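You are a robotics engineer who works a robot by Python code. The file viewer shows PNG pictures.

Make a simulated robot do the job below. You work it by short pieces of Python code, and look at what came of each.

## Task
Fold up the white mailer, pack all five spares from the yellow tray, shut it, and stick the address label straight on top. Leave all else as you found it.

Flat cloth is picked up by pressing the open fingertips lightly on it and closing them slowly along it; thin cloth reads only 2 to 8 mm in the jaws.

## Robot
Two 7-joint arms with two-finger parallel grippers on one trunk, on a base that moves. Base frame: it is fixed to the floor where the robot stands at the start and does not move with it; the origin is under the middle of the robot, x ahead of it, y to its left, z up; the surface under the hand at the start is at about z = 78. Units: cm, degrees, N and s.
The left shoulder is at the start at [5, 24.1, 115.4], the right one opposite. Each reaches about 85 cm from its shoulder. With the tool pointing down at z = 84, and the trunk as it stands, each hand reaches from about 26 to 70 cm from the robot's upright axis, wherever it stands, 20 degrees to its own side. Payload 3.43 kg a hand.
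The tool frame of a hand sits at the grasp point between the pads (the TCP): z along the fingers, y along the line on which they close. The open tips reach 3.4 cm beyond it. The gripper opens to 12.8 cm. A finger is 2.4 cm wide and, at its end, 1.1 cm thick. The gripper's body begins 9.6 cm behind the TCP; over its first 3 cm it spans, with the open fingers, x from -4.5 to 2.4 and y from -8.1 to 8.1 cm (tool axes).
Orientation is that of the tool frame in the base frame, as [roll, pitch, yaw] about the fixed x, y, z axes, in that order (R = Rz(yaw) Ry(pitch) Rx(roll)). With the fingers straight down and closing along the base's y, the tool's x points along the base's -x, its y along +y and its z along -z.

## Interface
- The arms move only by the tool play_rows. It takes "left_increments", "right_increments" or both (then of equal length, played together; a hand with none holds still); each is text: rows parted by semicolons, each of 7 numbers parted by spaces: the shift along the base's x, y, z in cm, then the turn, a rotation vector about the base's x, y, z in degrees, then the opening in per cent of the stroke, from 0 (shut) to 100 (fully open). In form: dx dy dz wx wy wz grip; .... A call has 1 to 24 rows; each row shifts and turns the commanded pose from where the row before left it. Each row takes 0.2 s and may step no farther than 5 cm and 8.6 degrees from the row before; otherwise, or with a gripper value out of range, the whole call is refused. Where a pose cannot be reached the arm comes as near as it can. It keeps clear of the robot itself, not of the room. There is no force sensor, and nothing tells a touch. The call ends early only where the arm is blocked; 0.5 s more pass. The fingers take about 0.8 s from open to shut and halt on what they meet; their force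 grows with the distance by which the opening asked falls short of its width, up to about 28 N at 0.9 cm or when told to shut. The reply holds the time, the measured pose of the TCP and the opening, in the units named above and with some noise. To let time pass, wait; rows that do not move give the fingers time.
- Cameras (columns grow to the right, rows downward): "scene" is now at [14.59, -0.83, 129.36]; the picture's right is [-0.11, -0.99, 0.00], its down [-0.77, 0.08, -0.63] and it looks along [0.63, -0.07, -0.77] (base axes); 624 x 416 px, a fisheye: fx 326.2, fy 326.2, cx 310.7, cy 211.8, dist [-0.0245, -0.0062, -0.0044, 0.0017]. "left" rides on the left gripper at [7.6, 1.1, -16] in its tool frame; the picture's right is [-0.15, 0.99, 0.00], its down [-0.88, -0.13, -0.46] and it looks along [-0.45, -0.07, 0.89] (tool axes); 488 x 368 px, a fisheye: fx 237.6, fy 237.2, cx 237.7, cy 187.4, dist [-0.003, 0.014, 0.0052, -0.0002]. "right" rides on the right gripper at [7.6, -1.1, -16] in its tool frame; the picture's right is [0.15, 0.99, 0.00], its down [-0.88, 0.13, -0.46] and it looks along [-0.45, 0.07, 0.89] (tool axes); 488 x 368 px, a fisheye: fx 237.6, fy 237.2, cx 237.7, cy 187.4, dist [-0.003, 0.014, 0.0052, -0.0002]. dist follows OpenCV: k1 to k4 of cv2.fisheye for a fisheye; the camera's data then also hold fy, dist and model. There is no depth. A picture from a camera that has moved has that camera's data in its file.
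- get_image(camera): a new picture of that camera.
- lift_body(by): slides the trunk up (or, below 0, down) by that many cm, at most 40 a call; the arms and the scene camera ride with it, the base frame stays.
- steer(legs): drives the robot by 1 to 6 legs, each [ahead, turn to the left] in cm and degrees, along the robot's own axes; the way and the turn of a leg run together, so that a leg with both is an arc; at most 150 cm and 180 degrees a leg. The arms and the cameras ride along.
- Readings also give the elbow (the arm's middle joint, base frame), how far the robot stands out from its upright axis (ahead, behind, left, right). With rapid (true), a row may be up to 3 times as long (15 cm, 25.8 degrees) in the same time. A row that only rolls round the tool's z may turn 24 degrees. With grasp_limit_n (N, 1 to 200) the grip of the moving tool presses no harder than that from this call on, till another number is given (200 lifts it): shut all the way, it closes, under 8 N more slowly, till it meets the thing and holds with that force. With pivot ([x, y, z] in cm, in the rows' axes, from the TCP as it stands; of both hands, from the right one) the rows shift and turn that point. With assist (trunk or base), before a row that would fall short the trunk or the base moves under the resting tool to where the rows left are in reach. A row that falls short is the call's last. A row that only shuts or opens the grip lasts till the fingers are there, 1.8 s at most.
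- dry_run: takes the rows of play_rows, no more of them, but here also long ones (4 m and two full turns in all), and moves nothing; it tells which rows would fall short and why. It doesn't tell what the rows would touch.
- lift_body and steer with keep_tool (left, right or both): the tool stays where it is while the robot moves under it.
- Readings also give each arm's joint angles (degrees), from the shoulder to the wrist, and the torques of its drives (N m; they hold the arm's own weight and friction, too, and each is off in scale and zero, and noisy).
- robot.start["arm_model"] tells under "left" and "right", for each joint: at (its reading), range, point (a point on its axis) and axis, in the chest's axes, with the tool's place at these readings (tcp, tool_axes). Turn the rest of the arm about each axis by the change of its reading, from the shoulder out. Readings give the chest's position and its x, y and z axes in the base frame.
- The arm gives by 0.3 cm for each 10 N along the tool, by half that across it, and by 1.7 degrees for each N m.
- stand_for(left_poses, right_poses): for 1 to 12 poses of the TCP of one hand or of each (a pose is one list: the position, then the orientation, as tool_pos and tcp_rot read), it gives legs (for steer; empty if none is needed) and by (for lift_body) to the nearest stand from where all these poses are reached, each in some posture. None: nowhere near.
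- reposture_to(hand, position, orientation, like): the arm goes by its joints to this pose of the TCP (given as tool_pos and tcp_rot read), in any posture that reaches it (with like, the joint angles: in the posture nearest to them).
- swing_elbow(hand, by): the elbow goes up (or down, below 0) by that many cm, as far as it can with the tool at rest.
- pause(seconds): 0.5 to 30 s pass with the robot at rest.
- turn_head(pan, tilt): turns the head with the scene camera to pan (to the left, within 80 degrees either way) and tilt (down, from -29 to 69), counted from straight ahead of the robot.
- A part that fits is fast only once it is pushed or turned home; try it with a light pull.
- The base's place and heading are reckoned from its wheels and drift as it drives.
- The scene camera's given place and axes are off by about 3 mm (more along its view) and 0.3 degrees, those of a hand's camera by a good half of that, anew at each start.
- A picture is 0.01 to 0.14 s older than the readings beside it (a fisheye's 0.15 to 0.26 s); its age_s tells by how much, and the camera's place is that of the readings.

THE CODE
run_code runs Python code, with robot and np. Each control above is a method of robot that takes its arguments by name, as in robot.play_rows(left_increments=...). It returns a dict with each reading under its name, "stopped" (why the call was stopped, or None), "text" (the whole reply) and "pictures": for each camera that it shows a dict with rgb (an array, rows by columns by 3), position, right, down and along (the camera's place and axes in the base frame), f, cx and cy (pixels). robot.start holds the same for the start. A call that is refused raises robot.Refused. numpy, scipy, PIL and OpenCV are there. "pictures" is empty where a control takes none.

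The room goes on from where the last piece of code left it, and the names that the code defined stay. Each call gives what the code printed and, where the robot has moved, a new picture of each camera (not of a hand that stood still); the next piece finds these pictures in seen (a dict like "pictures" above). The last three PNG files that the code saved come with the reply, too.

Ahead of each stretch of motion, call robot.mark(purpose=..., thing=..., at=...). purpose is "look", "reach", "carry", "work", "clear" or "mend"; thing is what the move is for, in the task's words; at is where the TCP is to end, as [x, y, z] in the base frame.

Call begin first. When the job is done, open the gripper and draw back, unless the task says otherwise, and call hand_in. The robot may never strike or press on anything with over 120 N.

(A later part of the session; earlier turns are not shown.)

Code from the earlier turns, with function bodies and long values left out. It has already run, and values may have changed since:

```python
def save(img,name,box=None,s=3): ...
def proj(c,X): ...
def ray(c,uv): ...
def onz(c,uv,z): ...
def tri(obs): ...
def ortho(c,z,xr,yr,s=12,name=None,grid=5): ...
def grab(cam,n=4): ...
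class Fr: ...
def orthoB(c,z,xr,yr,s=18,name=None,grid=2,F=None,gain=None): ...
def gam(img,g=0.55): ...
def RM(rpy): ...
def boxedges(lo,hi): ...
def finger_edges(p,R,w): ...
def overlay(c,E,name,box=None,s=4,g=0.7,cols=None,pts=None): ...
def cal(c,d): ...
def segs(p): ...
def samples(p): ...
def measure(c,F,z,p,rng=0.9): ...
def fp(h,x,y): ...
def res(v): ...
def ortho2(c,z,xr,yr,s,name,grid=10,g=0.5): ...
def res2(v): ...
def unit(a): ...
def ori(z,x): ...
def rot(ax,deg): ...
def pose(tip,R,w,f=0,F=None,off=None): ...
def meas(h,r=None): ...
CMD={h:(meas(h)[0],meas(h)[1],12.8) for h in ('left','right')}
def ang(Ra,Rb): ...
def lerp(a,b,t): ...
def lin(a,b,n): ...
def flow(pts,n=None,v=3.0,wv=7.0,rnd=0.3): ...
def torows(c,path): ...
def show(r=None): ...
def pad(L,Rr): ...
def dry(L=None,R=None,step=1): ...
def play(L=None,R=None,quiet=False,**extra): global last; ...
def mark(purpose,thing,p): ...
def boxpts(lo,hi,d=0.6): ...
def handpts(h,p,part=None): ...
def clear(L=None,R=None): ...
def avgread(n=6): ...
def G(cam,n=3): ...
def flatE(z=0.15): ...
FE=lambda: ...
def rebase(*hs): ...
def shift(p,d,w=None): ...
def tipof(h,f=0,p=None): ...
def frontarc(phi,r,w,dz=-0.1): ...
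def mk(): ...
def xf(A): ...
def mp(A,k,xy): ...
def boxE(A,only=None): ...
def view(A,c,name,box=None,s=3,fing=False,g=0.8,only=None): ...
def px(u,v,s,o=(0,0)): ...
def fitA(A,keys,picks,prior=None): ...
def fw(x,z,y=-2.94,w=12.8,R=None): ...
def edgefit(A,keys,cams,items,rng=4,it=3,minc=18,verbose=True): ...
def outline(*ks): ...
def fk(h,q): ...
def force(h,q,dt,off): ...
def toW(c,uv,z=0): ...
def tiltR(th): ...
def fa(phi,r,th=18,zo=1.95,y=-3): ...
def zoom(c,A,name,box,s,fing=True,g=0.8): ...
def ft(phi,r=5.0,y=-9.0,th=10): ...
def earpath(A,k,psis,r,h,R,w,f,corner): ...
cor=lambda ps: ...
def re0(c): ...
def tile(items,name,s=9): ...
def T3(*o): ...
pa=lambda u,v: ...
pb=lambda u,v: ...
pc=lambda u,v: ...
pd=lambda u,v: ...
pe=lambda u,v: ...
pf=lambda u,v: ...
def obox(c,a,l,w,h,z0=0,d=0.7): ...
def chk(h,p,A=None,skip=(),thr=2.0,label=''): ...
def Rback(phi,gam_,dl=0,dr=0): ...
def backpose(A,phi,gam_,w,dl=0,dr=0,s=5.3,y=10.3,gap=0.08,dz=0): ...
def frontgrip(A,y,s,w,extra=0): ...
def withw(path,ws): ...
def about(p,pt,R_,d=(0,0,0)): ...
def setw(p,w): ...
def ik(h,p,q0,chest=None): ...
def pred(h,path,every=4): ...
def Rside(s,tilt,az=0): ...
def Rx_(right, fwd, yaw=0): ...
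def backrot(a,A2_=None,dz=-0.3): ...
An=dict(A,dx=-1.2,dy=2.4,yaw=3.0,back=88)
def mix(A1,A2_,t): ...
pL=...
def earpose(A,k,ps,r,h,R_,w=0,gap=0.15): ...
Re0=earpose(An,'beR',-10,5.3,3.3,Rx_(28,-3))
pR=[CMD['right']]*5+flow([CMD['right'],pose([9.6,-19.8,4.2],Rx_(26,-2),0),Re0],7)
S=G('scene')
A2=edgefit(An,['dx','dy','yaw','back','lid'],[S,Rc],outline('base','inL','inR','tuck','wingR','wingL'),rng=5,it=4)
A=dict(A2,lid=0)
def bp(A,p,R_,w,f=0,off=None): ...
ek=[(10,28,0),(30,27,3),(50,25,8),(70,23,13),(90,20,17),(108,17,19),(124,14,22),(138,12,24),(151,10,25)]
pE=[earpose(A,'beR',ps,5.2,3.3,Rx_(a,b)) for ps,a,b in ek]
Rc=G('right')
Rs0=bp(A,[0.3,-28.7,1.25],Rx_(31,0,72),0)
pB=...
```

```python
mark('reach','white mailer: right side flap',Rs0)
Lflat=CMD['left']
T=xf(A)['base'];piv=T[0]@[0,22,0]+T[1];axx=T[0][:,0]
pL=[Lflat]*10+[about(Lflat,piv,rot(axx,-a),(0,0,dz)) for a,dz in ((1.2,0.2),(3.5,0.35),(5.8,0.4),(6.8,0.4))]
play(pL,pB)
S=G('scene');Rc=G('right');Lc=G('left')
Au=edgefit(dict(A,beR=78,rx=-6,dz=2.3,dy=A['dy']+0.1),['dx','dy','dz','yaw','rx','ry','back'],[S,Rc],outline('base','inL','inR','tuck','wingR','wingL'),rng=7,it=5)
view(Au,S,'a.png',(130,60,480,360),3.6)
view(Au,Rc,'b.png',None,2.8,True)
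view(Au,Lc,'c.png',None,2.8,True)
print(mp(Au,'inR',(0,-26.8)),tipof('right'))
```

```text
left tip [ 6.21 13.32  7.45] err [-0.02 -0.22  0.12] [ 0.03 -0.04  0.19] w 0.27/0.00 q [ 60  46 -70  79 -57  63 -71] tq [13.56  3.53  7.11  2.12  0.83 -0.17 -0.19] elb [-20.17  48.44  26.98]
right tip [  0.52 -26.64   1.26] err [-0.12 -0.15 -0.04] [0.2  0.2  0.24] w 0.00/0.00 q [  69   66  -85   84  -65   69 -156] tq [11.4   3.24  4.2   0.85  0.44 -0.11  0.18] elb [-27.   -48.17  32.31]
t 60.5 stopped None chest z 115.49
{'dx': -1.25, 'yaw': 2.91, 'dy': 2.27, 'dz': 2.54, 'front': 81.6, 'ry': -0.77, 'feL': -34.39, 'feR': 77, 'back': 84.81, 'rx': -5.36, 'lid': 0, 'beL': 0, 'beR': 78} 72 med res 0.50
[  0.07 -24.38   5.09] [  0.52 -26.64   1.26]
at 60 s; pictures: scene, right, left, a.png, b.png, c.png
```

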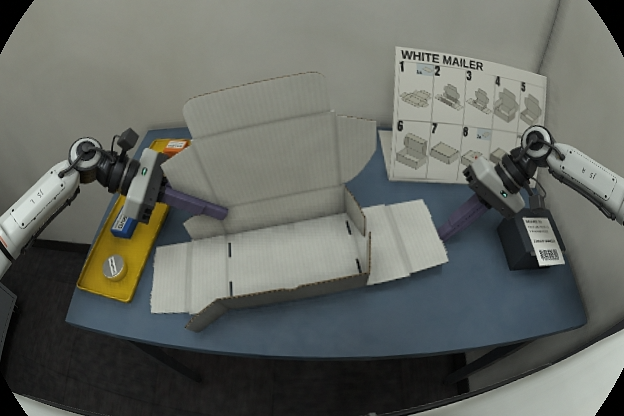

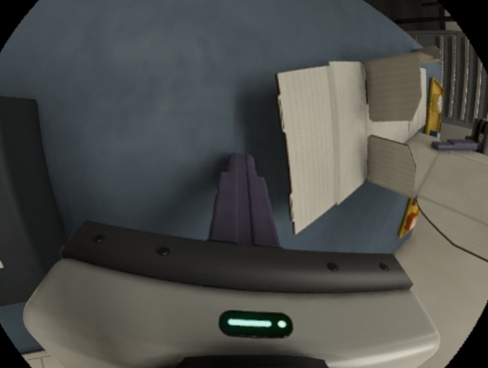

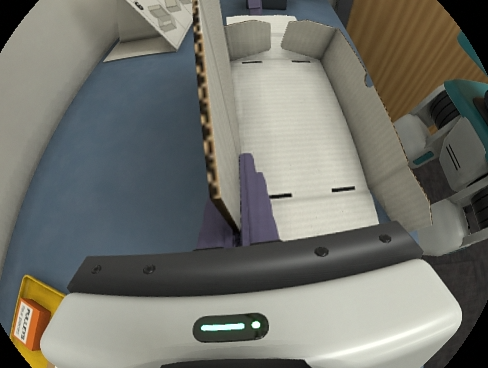

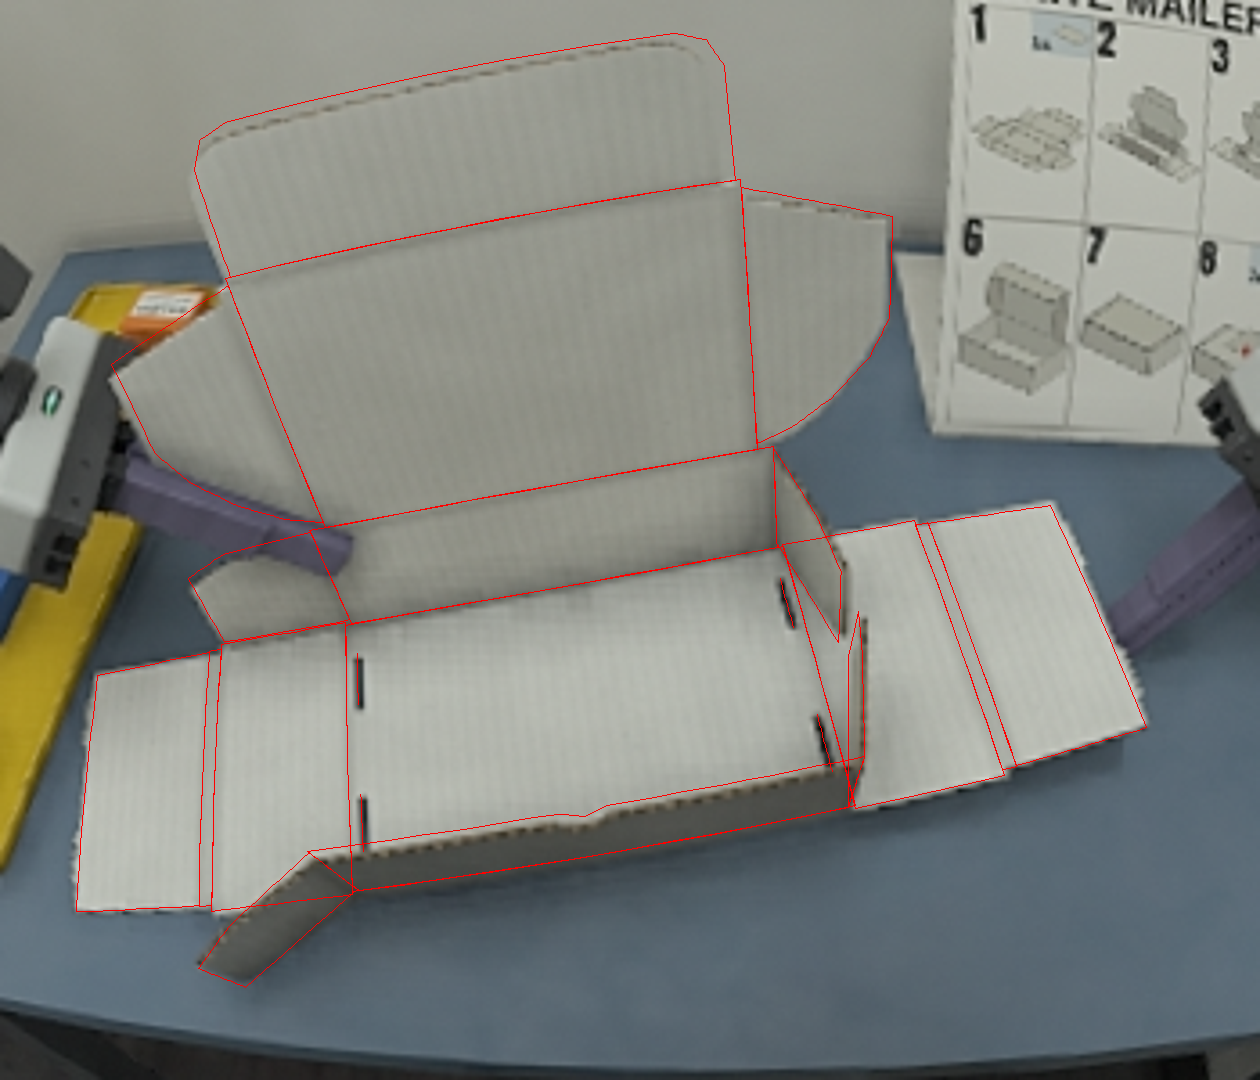

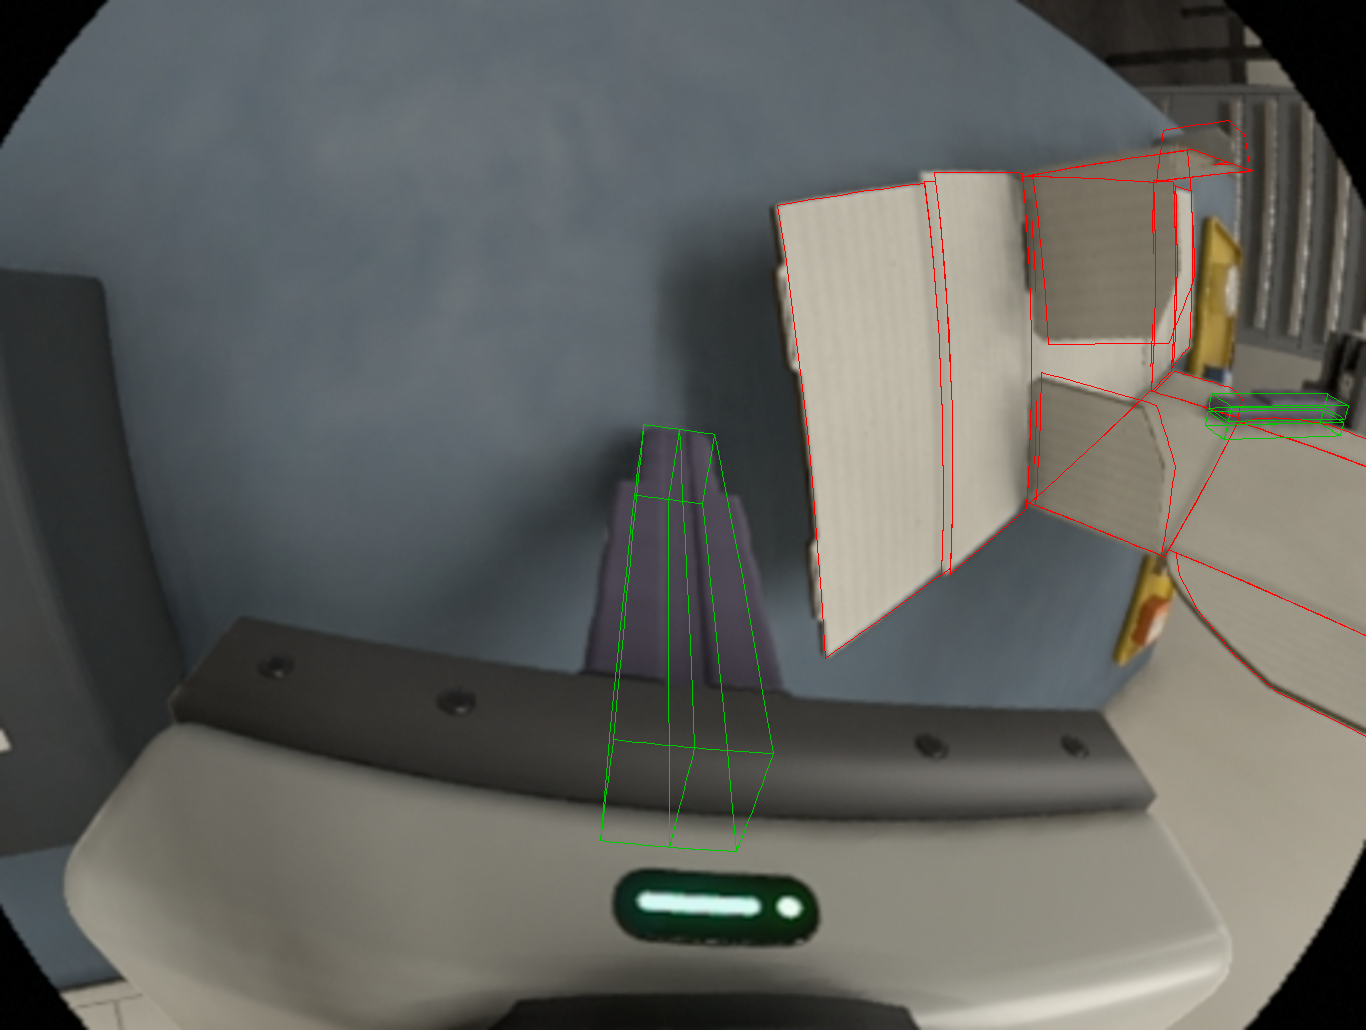

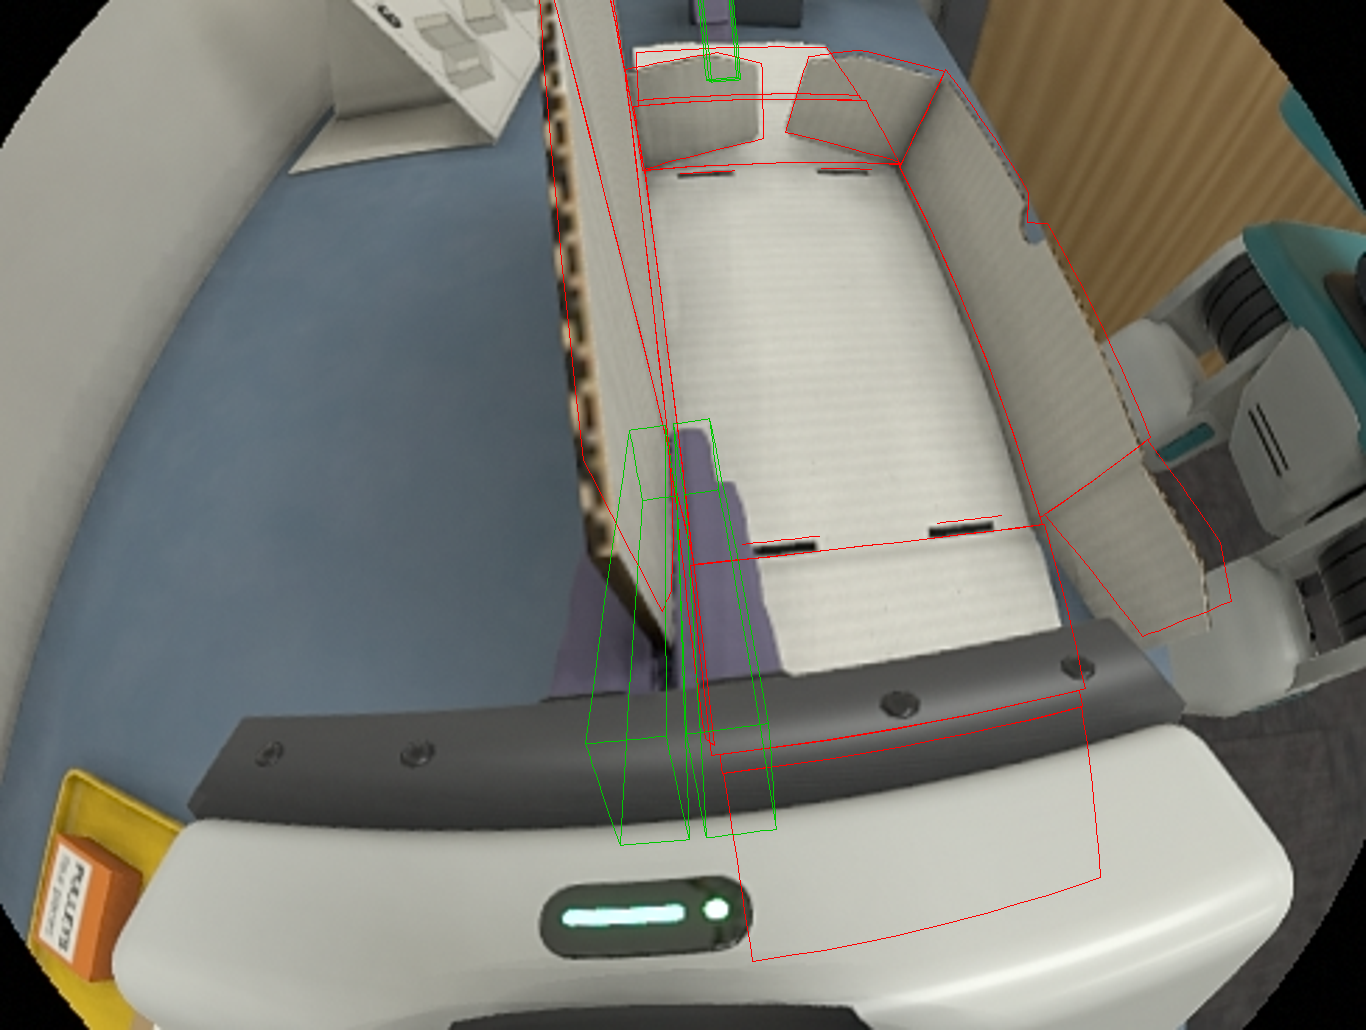

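```python
A=dict(A,beR=78,front=80.5,back=88.5)
def sidept(s,phi,r): return np.array([0,s*(11.75+r*np.cos(np.radians(phi))),r*np.sin(np.radians(phi))])
X0=0.2
def Rs(s,tilt,roll=90):
    return Rx_(tilt,0,roll) if s<0 else rot('x',-tilt)@rot('z',-roll)@ori([0,0,-1],[0,-1,0])
r_in=[shift(CMD['right'],[0,d,-0.1]) for d in (0.8,1.9,2.6)]
arc=[bp(A,sidept(-1,ph,14.6)+[X0,0,0],Rs(-1,31,ro),0,off=[0,1.75,0.3]) for ph,ro in ((20.5,73),(24,75),(29,78),(35,81),(43,84),(52,87))]
arc+=[bp(A,sidept(-1,ph,r_)+[X0,0,0],Rs(-1,tl,90),0,off=[0,c,3.4]) for ph,r_,tl,c in ((61,11.6,31,1.6),(70,11.8,30,1.2),(79,12,29,1.1),(87,12,28,1.1))]
for p in r_in+arc: print(tipof('right',0,p),end=' ')
T=xf(A)['base'];Lflat=about(Lflat,T[0]@[7.61,0,0]+T[1],rot(T[0][:,1],-2.0))
pL=[CMD['left']]*3+[lerp(CMD['left'],Lflat,t) for t in (0.2,0.55,0.85,1)]
pred('right',r_in+arc,3);clear(pL,r_in+arc)
chk('right',arc[-1],dict(A,outR=88),thr=3)
mark('work','white mailer: right side wall',arc[-1])
play(pL,r_in+arc)
S=G('scene');Rc=G('right');Lc=G('left')
A2=edgefit(dict(A,outR=86),['dx','dy','yaw','back'],[S,Lc],outline('base','inL','tuck','wingL'),rng=4,it=3)
view(A2,S,'a.png',(130,60,480,360),3.6)
view(A2,Rc,'b.png',None,2.8,True)
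view(A2,Lc,'c.png',None,2.8,True)
```

```text
[  0.65 -25.7    1.2 ] [  0.65 -24.6    1.2 ] [  0.65 -23.9    1.2 ] [ -0.14 -23.1    1.64] [ -0.1  -22.77   2.46] [ -0.04 -22.22   3.59] [  0.01 -21.42   4.88] [  0.04 -20.14   6.45] [  0.04 -18.46   8.  ] [  0.03 -16.56   9.37] [ -0.07 -14.64  10.54] [ -0.16 -12.82  11.3 ] [ -0.25 -11.17  11.52] right 0 [  69   65  -85   85  -66   68 -154] elbow [-26.4 -48.   32.2] 0.00
right 3 [  69   65  -85   90  -68   66 -150] elbow [-26.4 -48.   32.3] 0.00
right 6 [  72   65  -84   93  -68   69 -153] elbow [-26.1 -48.   33. ] 0.00
right 9 [  77   61  -82   99  -70   71 -151] elbow [-24.3 -47.1  33.9] 0.00
right 12 [  81   55  -83  103  -74   72 -138] elbow [-21.  -44.9  34.7] 0.00
hand-hand [38.3 37.2 36.5 35.6 34.8 33.8 32.7 31.4 29.7 28.  26.3 24.6 23.1] body over table L 10.9 R 8.2
 f: inR 0.2 | b: 
left tip [ 5.94 12.62  6.22] err [-0.13 -0.15  0.6 ] [-0.74  0.01 -0.16] w 0.27/0.00 q [ 63  45 -73  83 -64  60 -65] tq [10.45  2.66  3.8   0.75 -0.74 -0.12 -0.16] elb [-19.7   48.45  27.35]
right tip [ -0.49 -11.3   11.46] err [-0.23 -0.12 -0.05] [-0.21  0.09  0.2 ] w 0.00/0.00 q [  82   55  -83  103  -74   72 -138] tq [11.45  0.28  4.79  0.88  0.68 -0.46  0.06] elb [-20.98 -45.04  35.02]
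t 63.4 stopped None chest z 115.48
{'dx': -1.11, 'yaw': 2.72, 'dy': 2.29, 'dz': 0, 'front': 80.5, 'ry': 0, 'feL': -34.39, 'feR': 77, 'back': 88.46, 'rx': 0, 'lid': 0, 'beL': 0, 'beR': 78, 'outR': 86} 26 med res 0.31
at 63 s; pictures: scene, right, left, a.png, b.png, c.png
```

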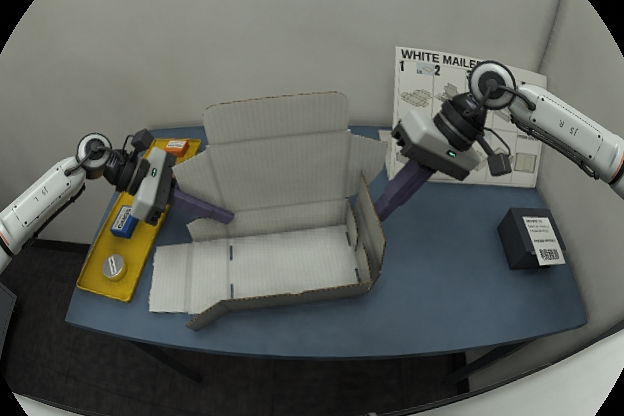

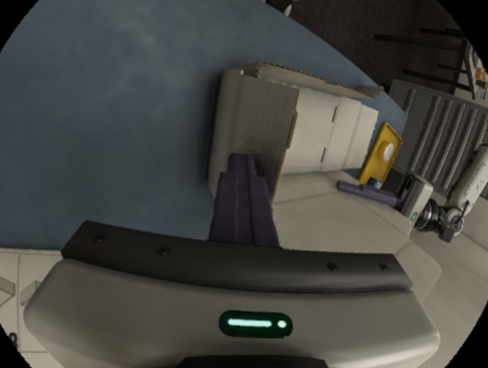

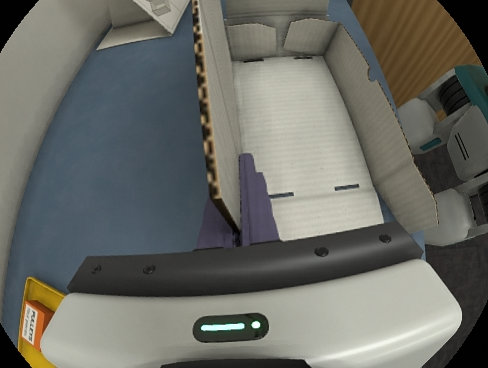

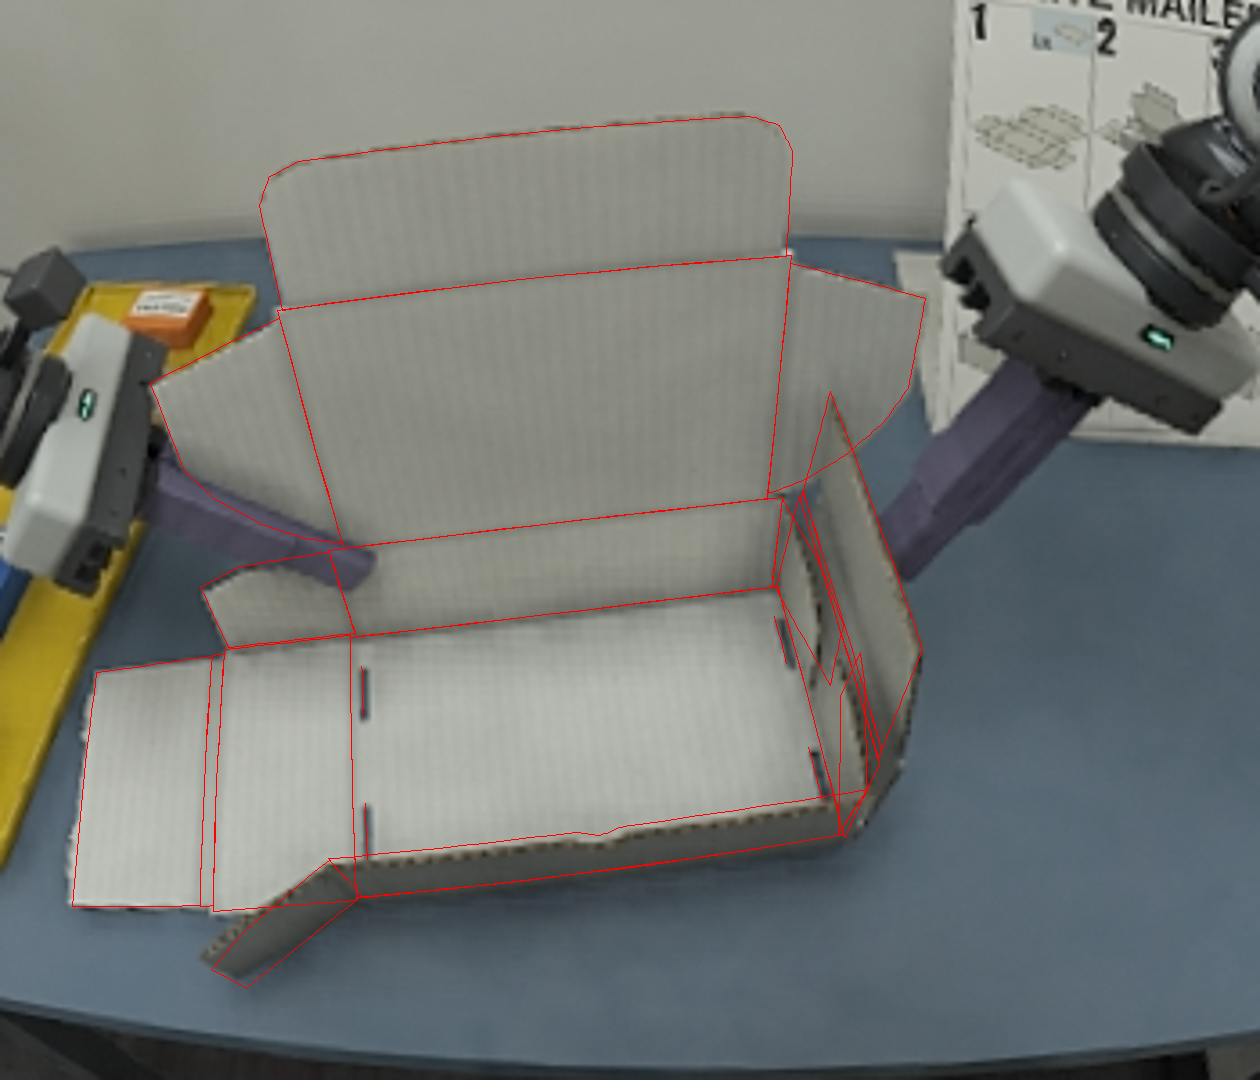

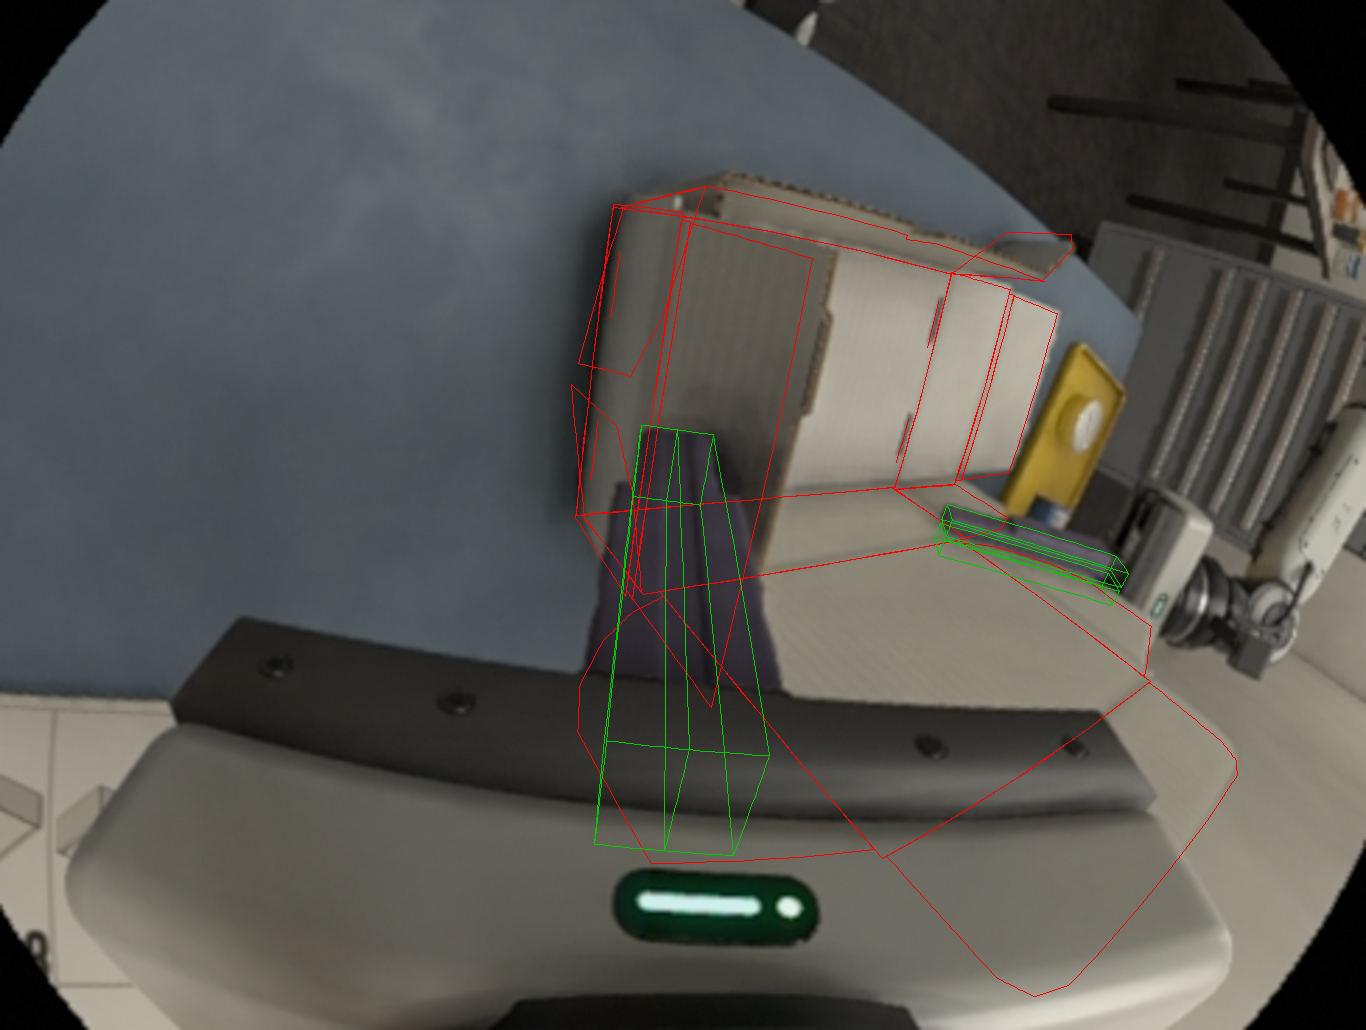

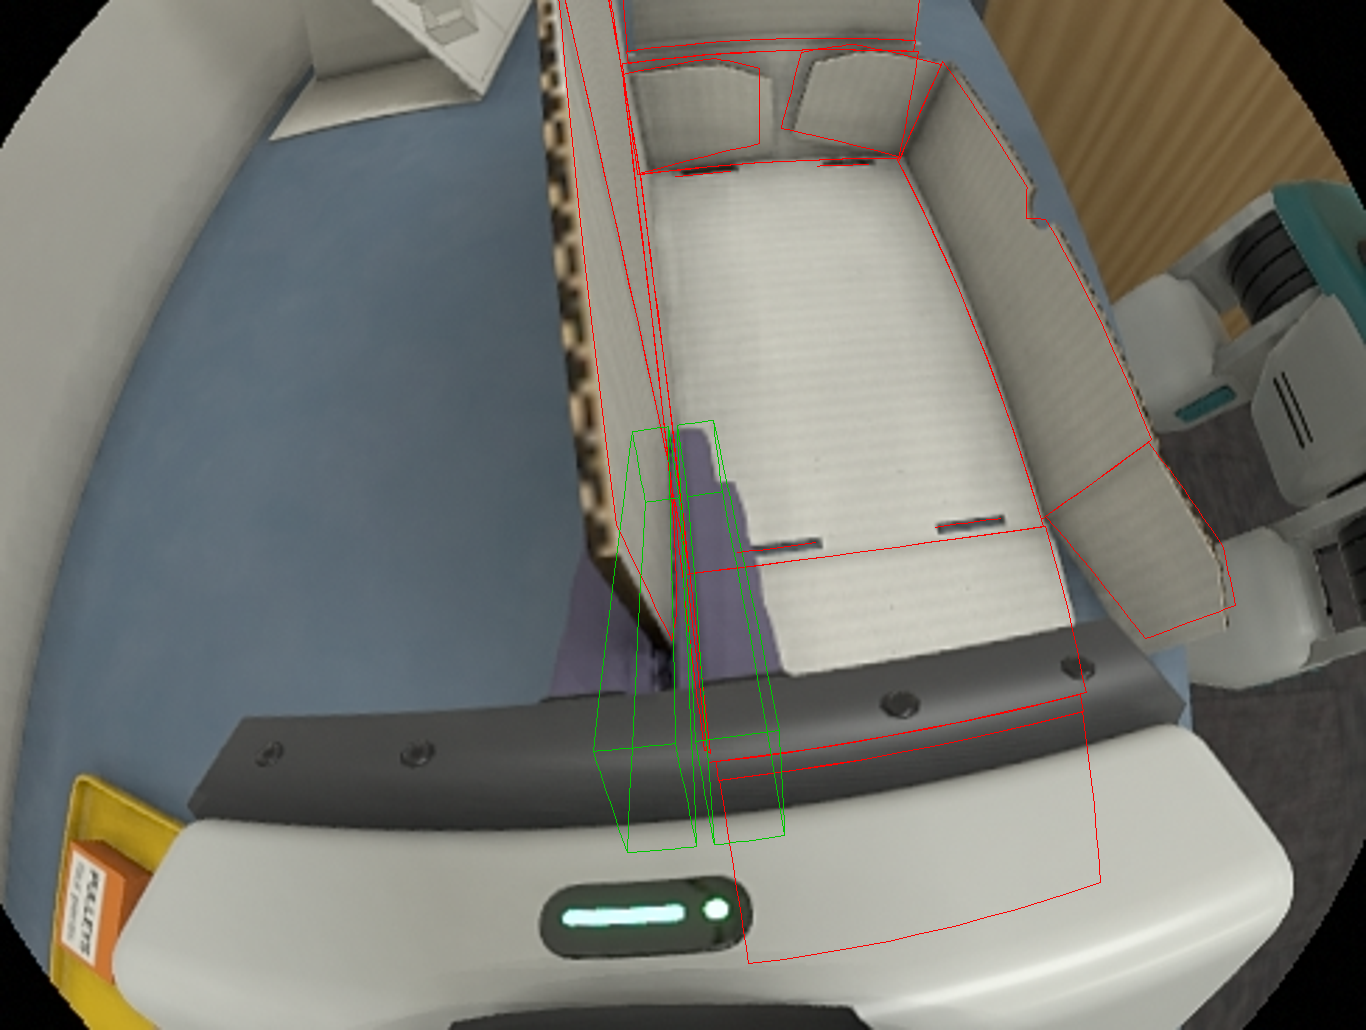

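```python
o=(130,60);s_=3.6
pk=[(S,'inR',(-7.1,-26.79),px(922,650,s_,o)),(S,'inR',(7.1,-26.79),px(831,392,s_,o)),(S,'outR',(-7.75,-19.0),px(902,772,s_,o)),(Rc,'inR',(-7.1,-26.79),px(838,253,2.8)),
(S,'front',(-14.87,11.42),px(327,864,s_,o)),(S,'front',(-14.87,-11.42),px(868,803,s_,o)),(Rc,'front',(-14.87,-11.42),px(732,173,2.8)),(Lc,'feR',(-7.95,-18.66),px(795,130,2.8)),(Lc,'feR',(-13.2,-18.66),px(813,64,2.8)),
(Lc,'beR',(7.95,-18.66),px(773,147,2.8)),(Lc,'beR',(13.2,-18.66),px(771,78,2.8)),(S,'beR',(7.95,-18.66),px(812,686,s_,o)),(Lc,'outR',(-7.75,-19.0),px(920,45,2.8)),(Lc,'base',(5.65,-11.13),px(682,172,2.8)),(Lc,'base',(-5.65,-11.13),px(874,161,2.8))]
A3=fitA(dict(A2,outR=80,spR=8,inR=8,feR=85,beR=88),['outR','spR','front','feR','beR','rx','dz'],pk)
view(A3,Lc,'a.png',(210,0,360,80),9)
save(gam(Lc['rgb'],0.9),'b.png',(210,0,360,80),9)
save(gam(S['rgb'],0.9),'c.png',(330,160,400,305),8)
```

```text
{'dx': -1.11, 'yaw': 2.72, 'dy': 2.29, 'dz': -0.03, 'front': 76.57, 'ry': 0, 'feL': -34.39, 'feR': 90.53, 'back': 88.46, 'rx': -1.97, 'lid': 0, 'beL': 0, 'beR': 87.0, 'outR': 78.21, 'spR': 5.5, 'inR': 8} res [1.6 1.8 4.  5.1 3.1 1.6 4.4 2.9 3.2 2.6 1.6 0.6 2.3 2.4 1.5]
at 63 s; pictures: a.png, b.png, c.png
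```

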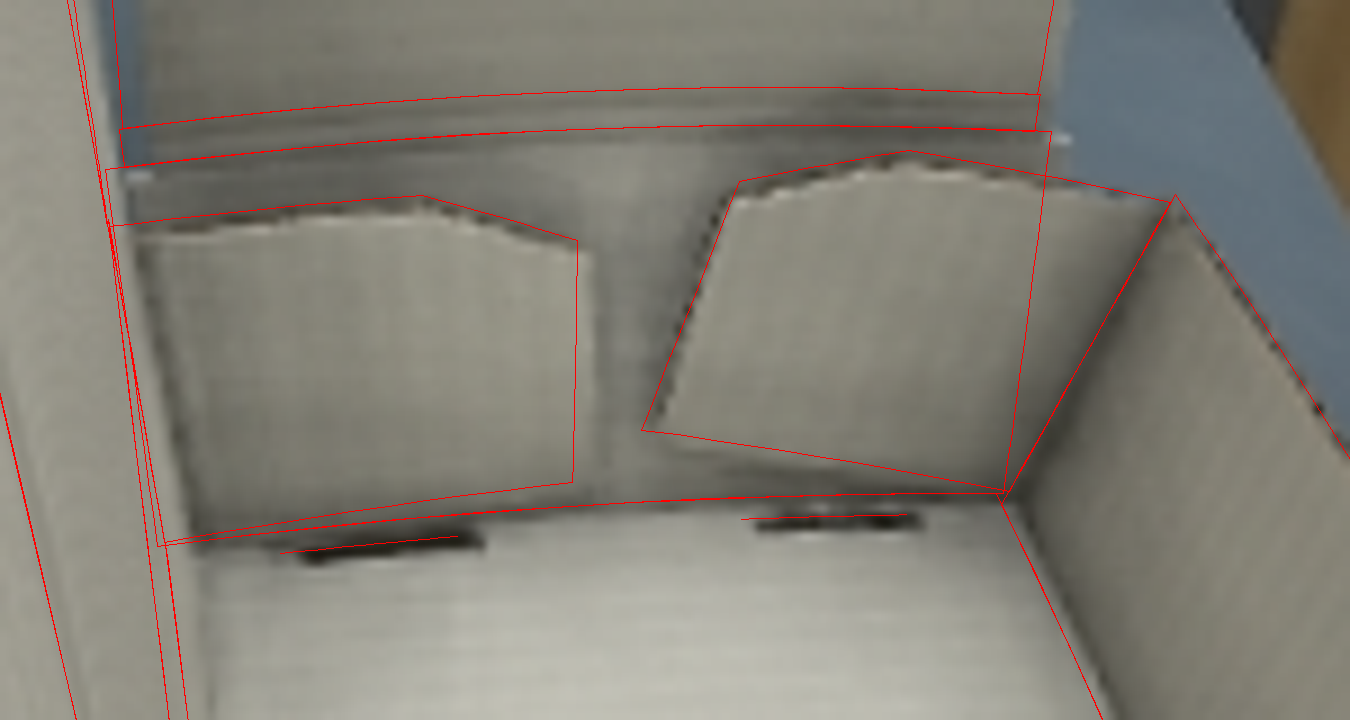

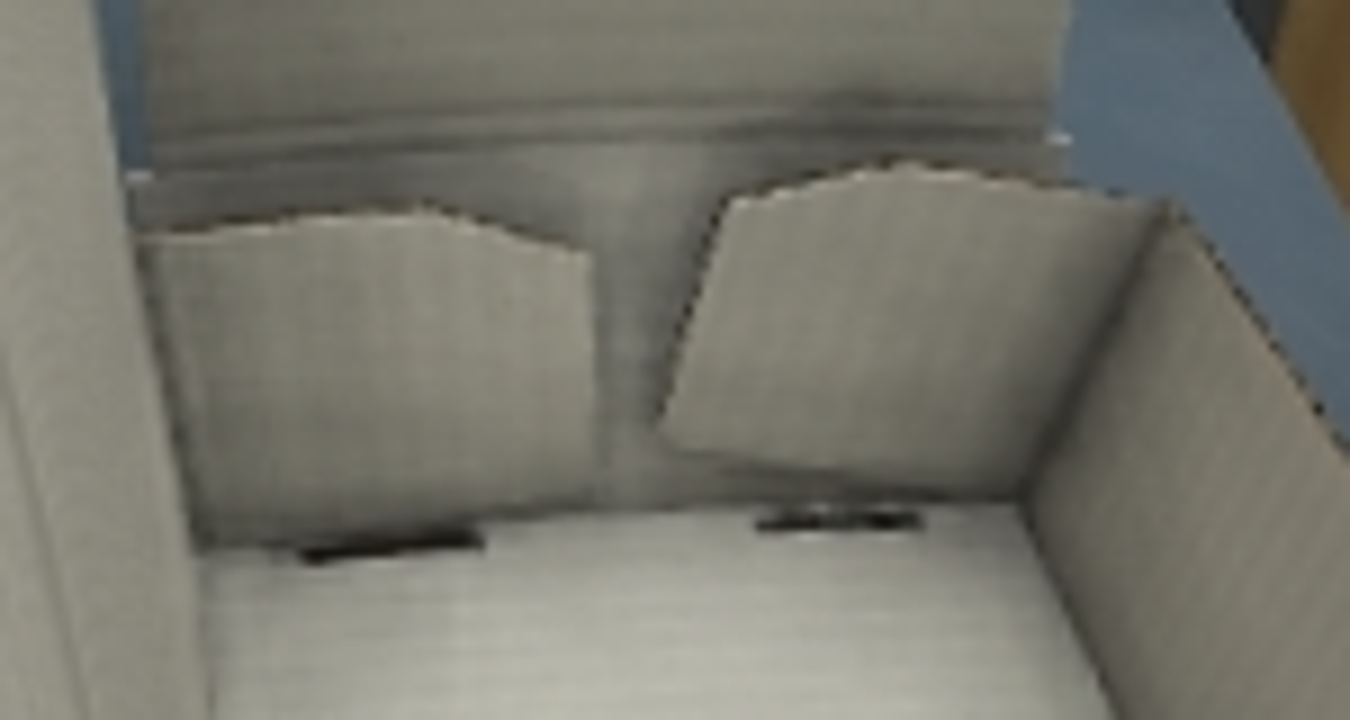

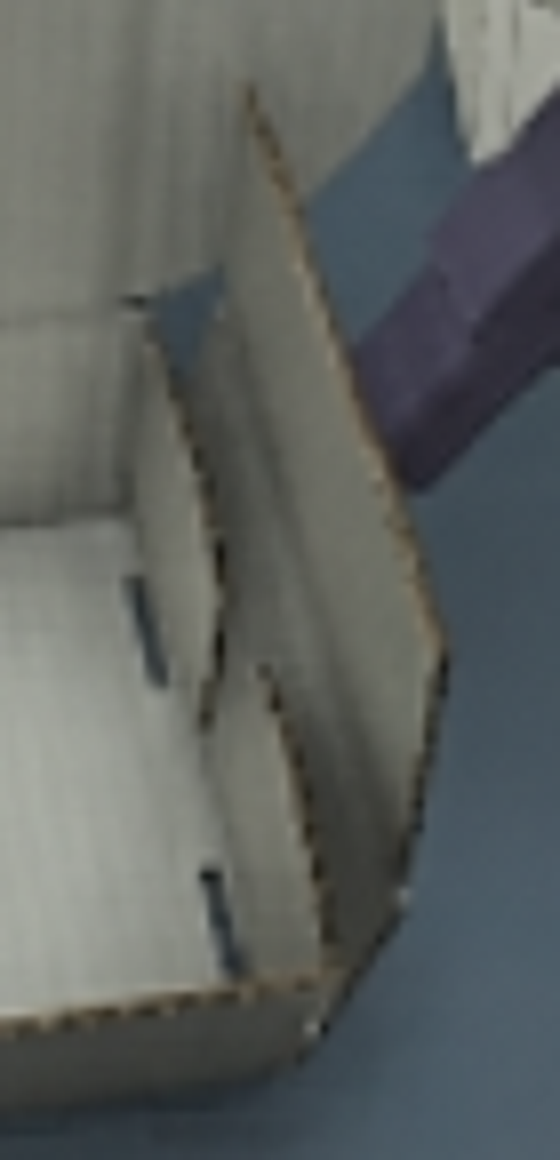

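```python
A=dict(A3,rx=0,dz=0)
def rollpose(s,al,w,tilt,r=5.0,cy=None,cz=None,dy=0,dz=0):
    """inner finger on the inner wall at angle al from straight up (inward); s=-1 right side, +1 left"""
    t=np.clip((al-40)/70,0,1);cy=cy or 11.5-0.4*t;cz=cz or 7.7-0.3*t;a=np.radians(al)
    q=np.array([X0,s*(cy-r*np.sin(a)+dy),cz+r*np.cos(a)+dz]);b=1.0*np.clip((90-tilt+5-al)/10,0,1)
    return bp(A,q,Rs(s,tilt),w,off=[0,-s*(w/2+b),3.4])
ks=[(10,1.5,28,4.5),(24,3.5,27,4.7),(39,5.8,26,4.9),(55,7.8,25,5.0),(72,8.6,24,5.1),(90,8.6,23,5.1)]
pR=[rollpose(-1,a,w,t,r_) for a,w,t,r_ in ks]
Tb=xf(A)['base'];loc=lambda p:Tb[0].T@(p-Tb[1])
for p,k in zip(pR,ks):
    print(loc(tipof('right',1,p)),loc(tipof('right',-1,p)),end=' ');chk('right',p,dict(A,outR=82,spR=(k[0]+8)/2,inR=(k[0]+8)/2))
clear(None,pR);pred('right',pR)
play(None,pR)
S=G('scene');Rc=G('right');Lc=G('left')
A3=dict(A,outR=86,spR=47,inR=47,front=82)
view(A3,Lc,'a.png',(190,0,380,100),7)
view(A3,Rc,'b.png',None,2.8,True)
save(gam(S['rgb'],0.9),'c.png',(290,160,410,305),7)
```

```text
[  0.2  -11.6   11.66] [  0.2  -12.93  10.96]  f: inR 0.1 | b: 
[  0.2  -10.48  11.54] [  0.2  -13.6    9.95]  f: inR 0.1 | b: 
[ 0.2  -9.32 11.07] [  0.2  -14.53   8.53]  f: inR 0.1 | b: 
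[ 0.2  -8.22 10.08] [  0.2  -15.29   6.78]  f: inR 0.1 | b: 
[ 0.2  -6.47  9.14] [  0.2  -14.32   5.64]  f: inR 0.0 outR 1.8 | b: 
[ 0.2  -6.11  7.49] [  0.2  -14.03   4.13]  f: inR 0.1 outR 1.7 | b: 
hand-hand [21.4 20.3 19.1 17.8 16.  15.4] body over table L 10.9 R 14.6
right 0 [  82   53  -83  104  -75   71 -136] elbow [-20.5 -44.4  34.7] 0.00
right 4 [  80   48  -87  103  -82   69 -131] elbow [-18.6 -42.5  33.7] 0.00
right 5 [  79   47  -88  103  -84   68 -130] elbow [-18.2 -42.   33.2] 0.00
left tip [ 5.96 12.57  6.25] err [-0.11 -0.21  0.65] [-0.34 -0.02 -0.18] w 0.27/0.00 q [ 63  45 -74  83 -65  60 -65] tq [ 8.89  4.14  4.69  1.01 -0.09 -0.2  -0.17] elb [-19.91  48.01  27.65]
right tip [-0.59 -8.02  5.91] err [-0.14 -0.28  0.04] [0.39 0.22 0.16] w 8.56/8.60 q [  79   48  -88  103  -83   67 -131] tq [11.23 -1.24  3.84  0.88  0.3  -0.12  0.24] elb [-18.59 -42.24  33.65]
t 65.0 stopped None chest z 115.66
at 65 s; pictures: scene, right, a.png, b.png, c.png
```

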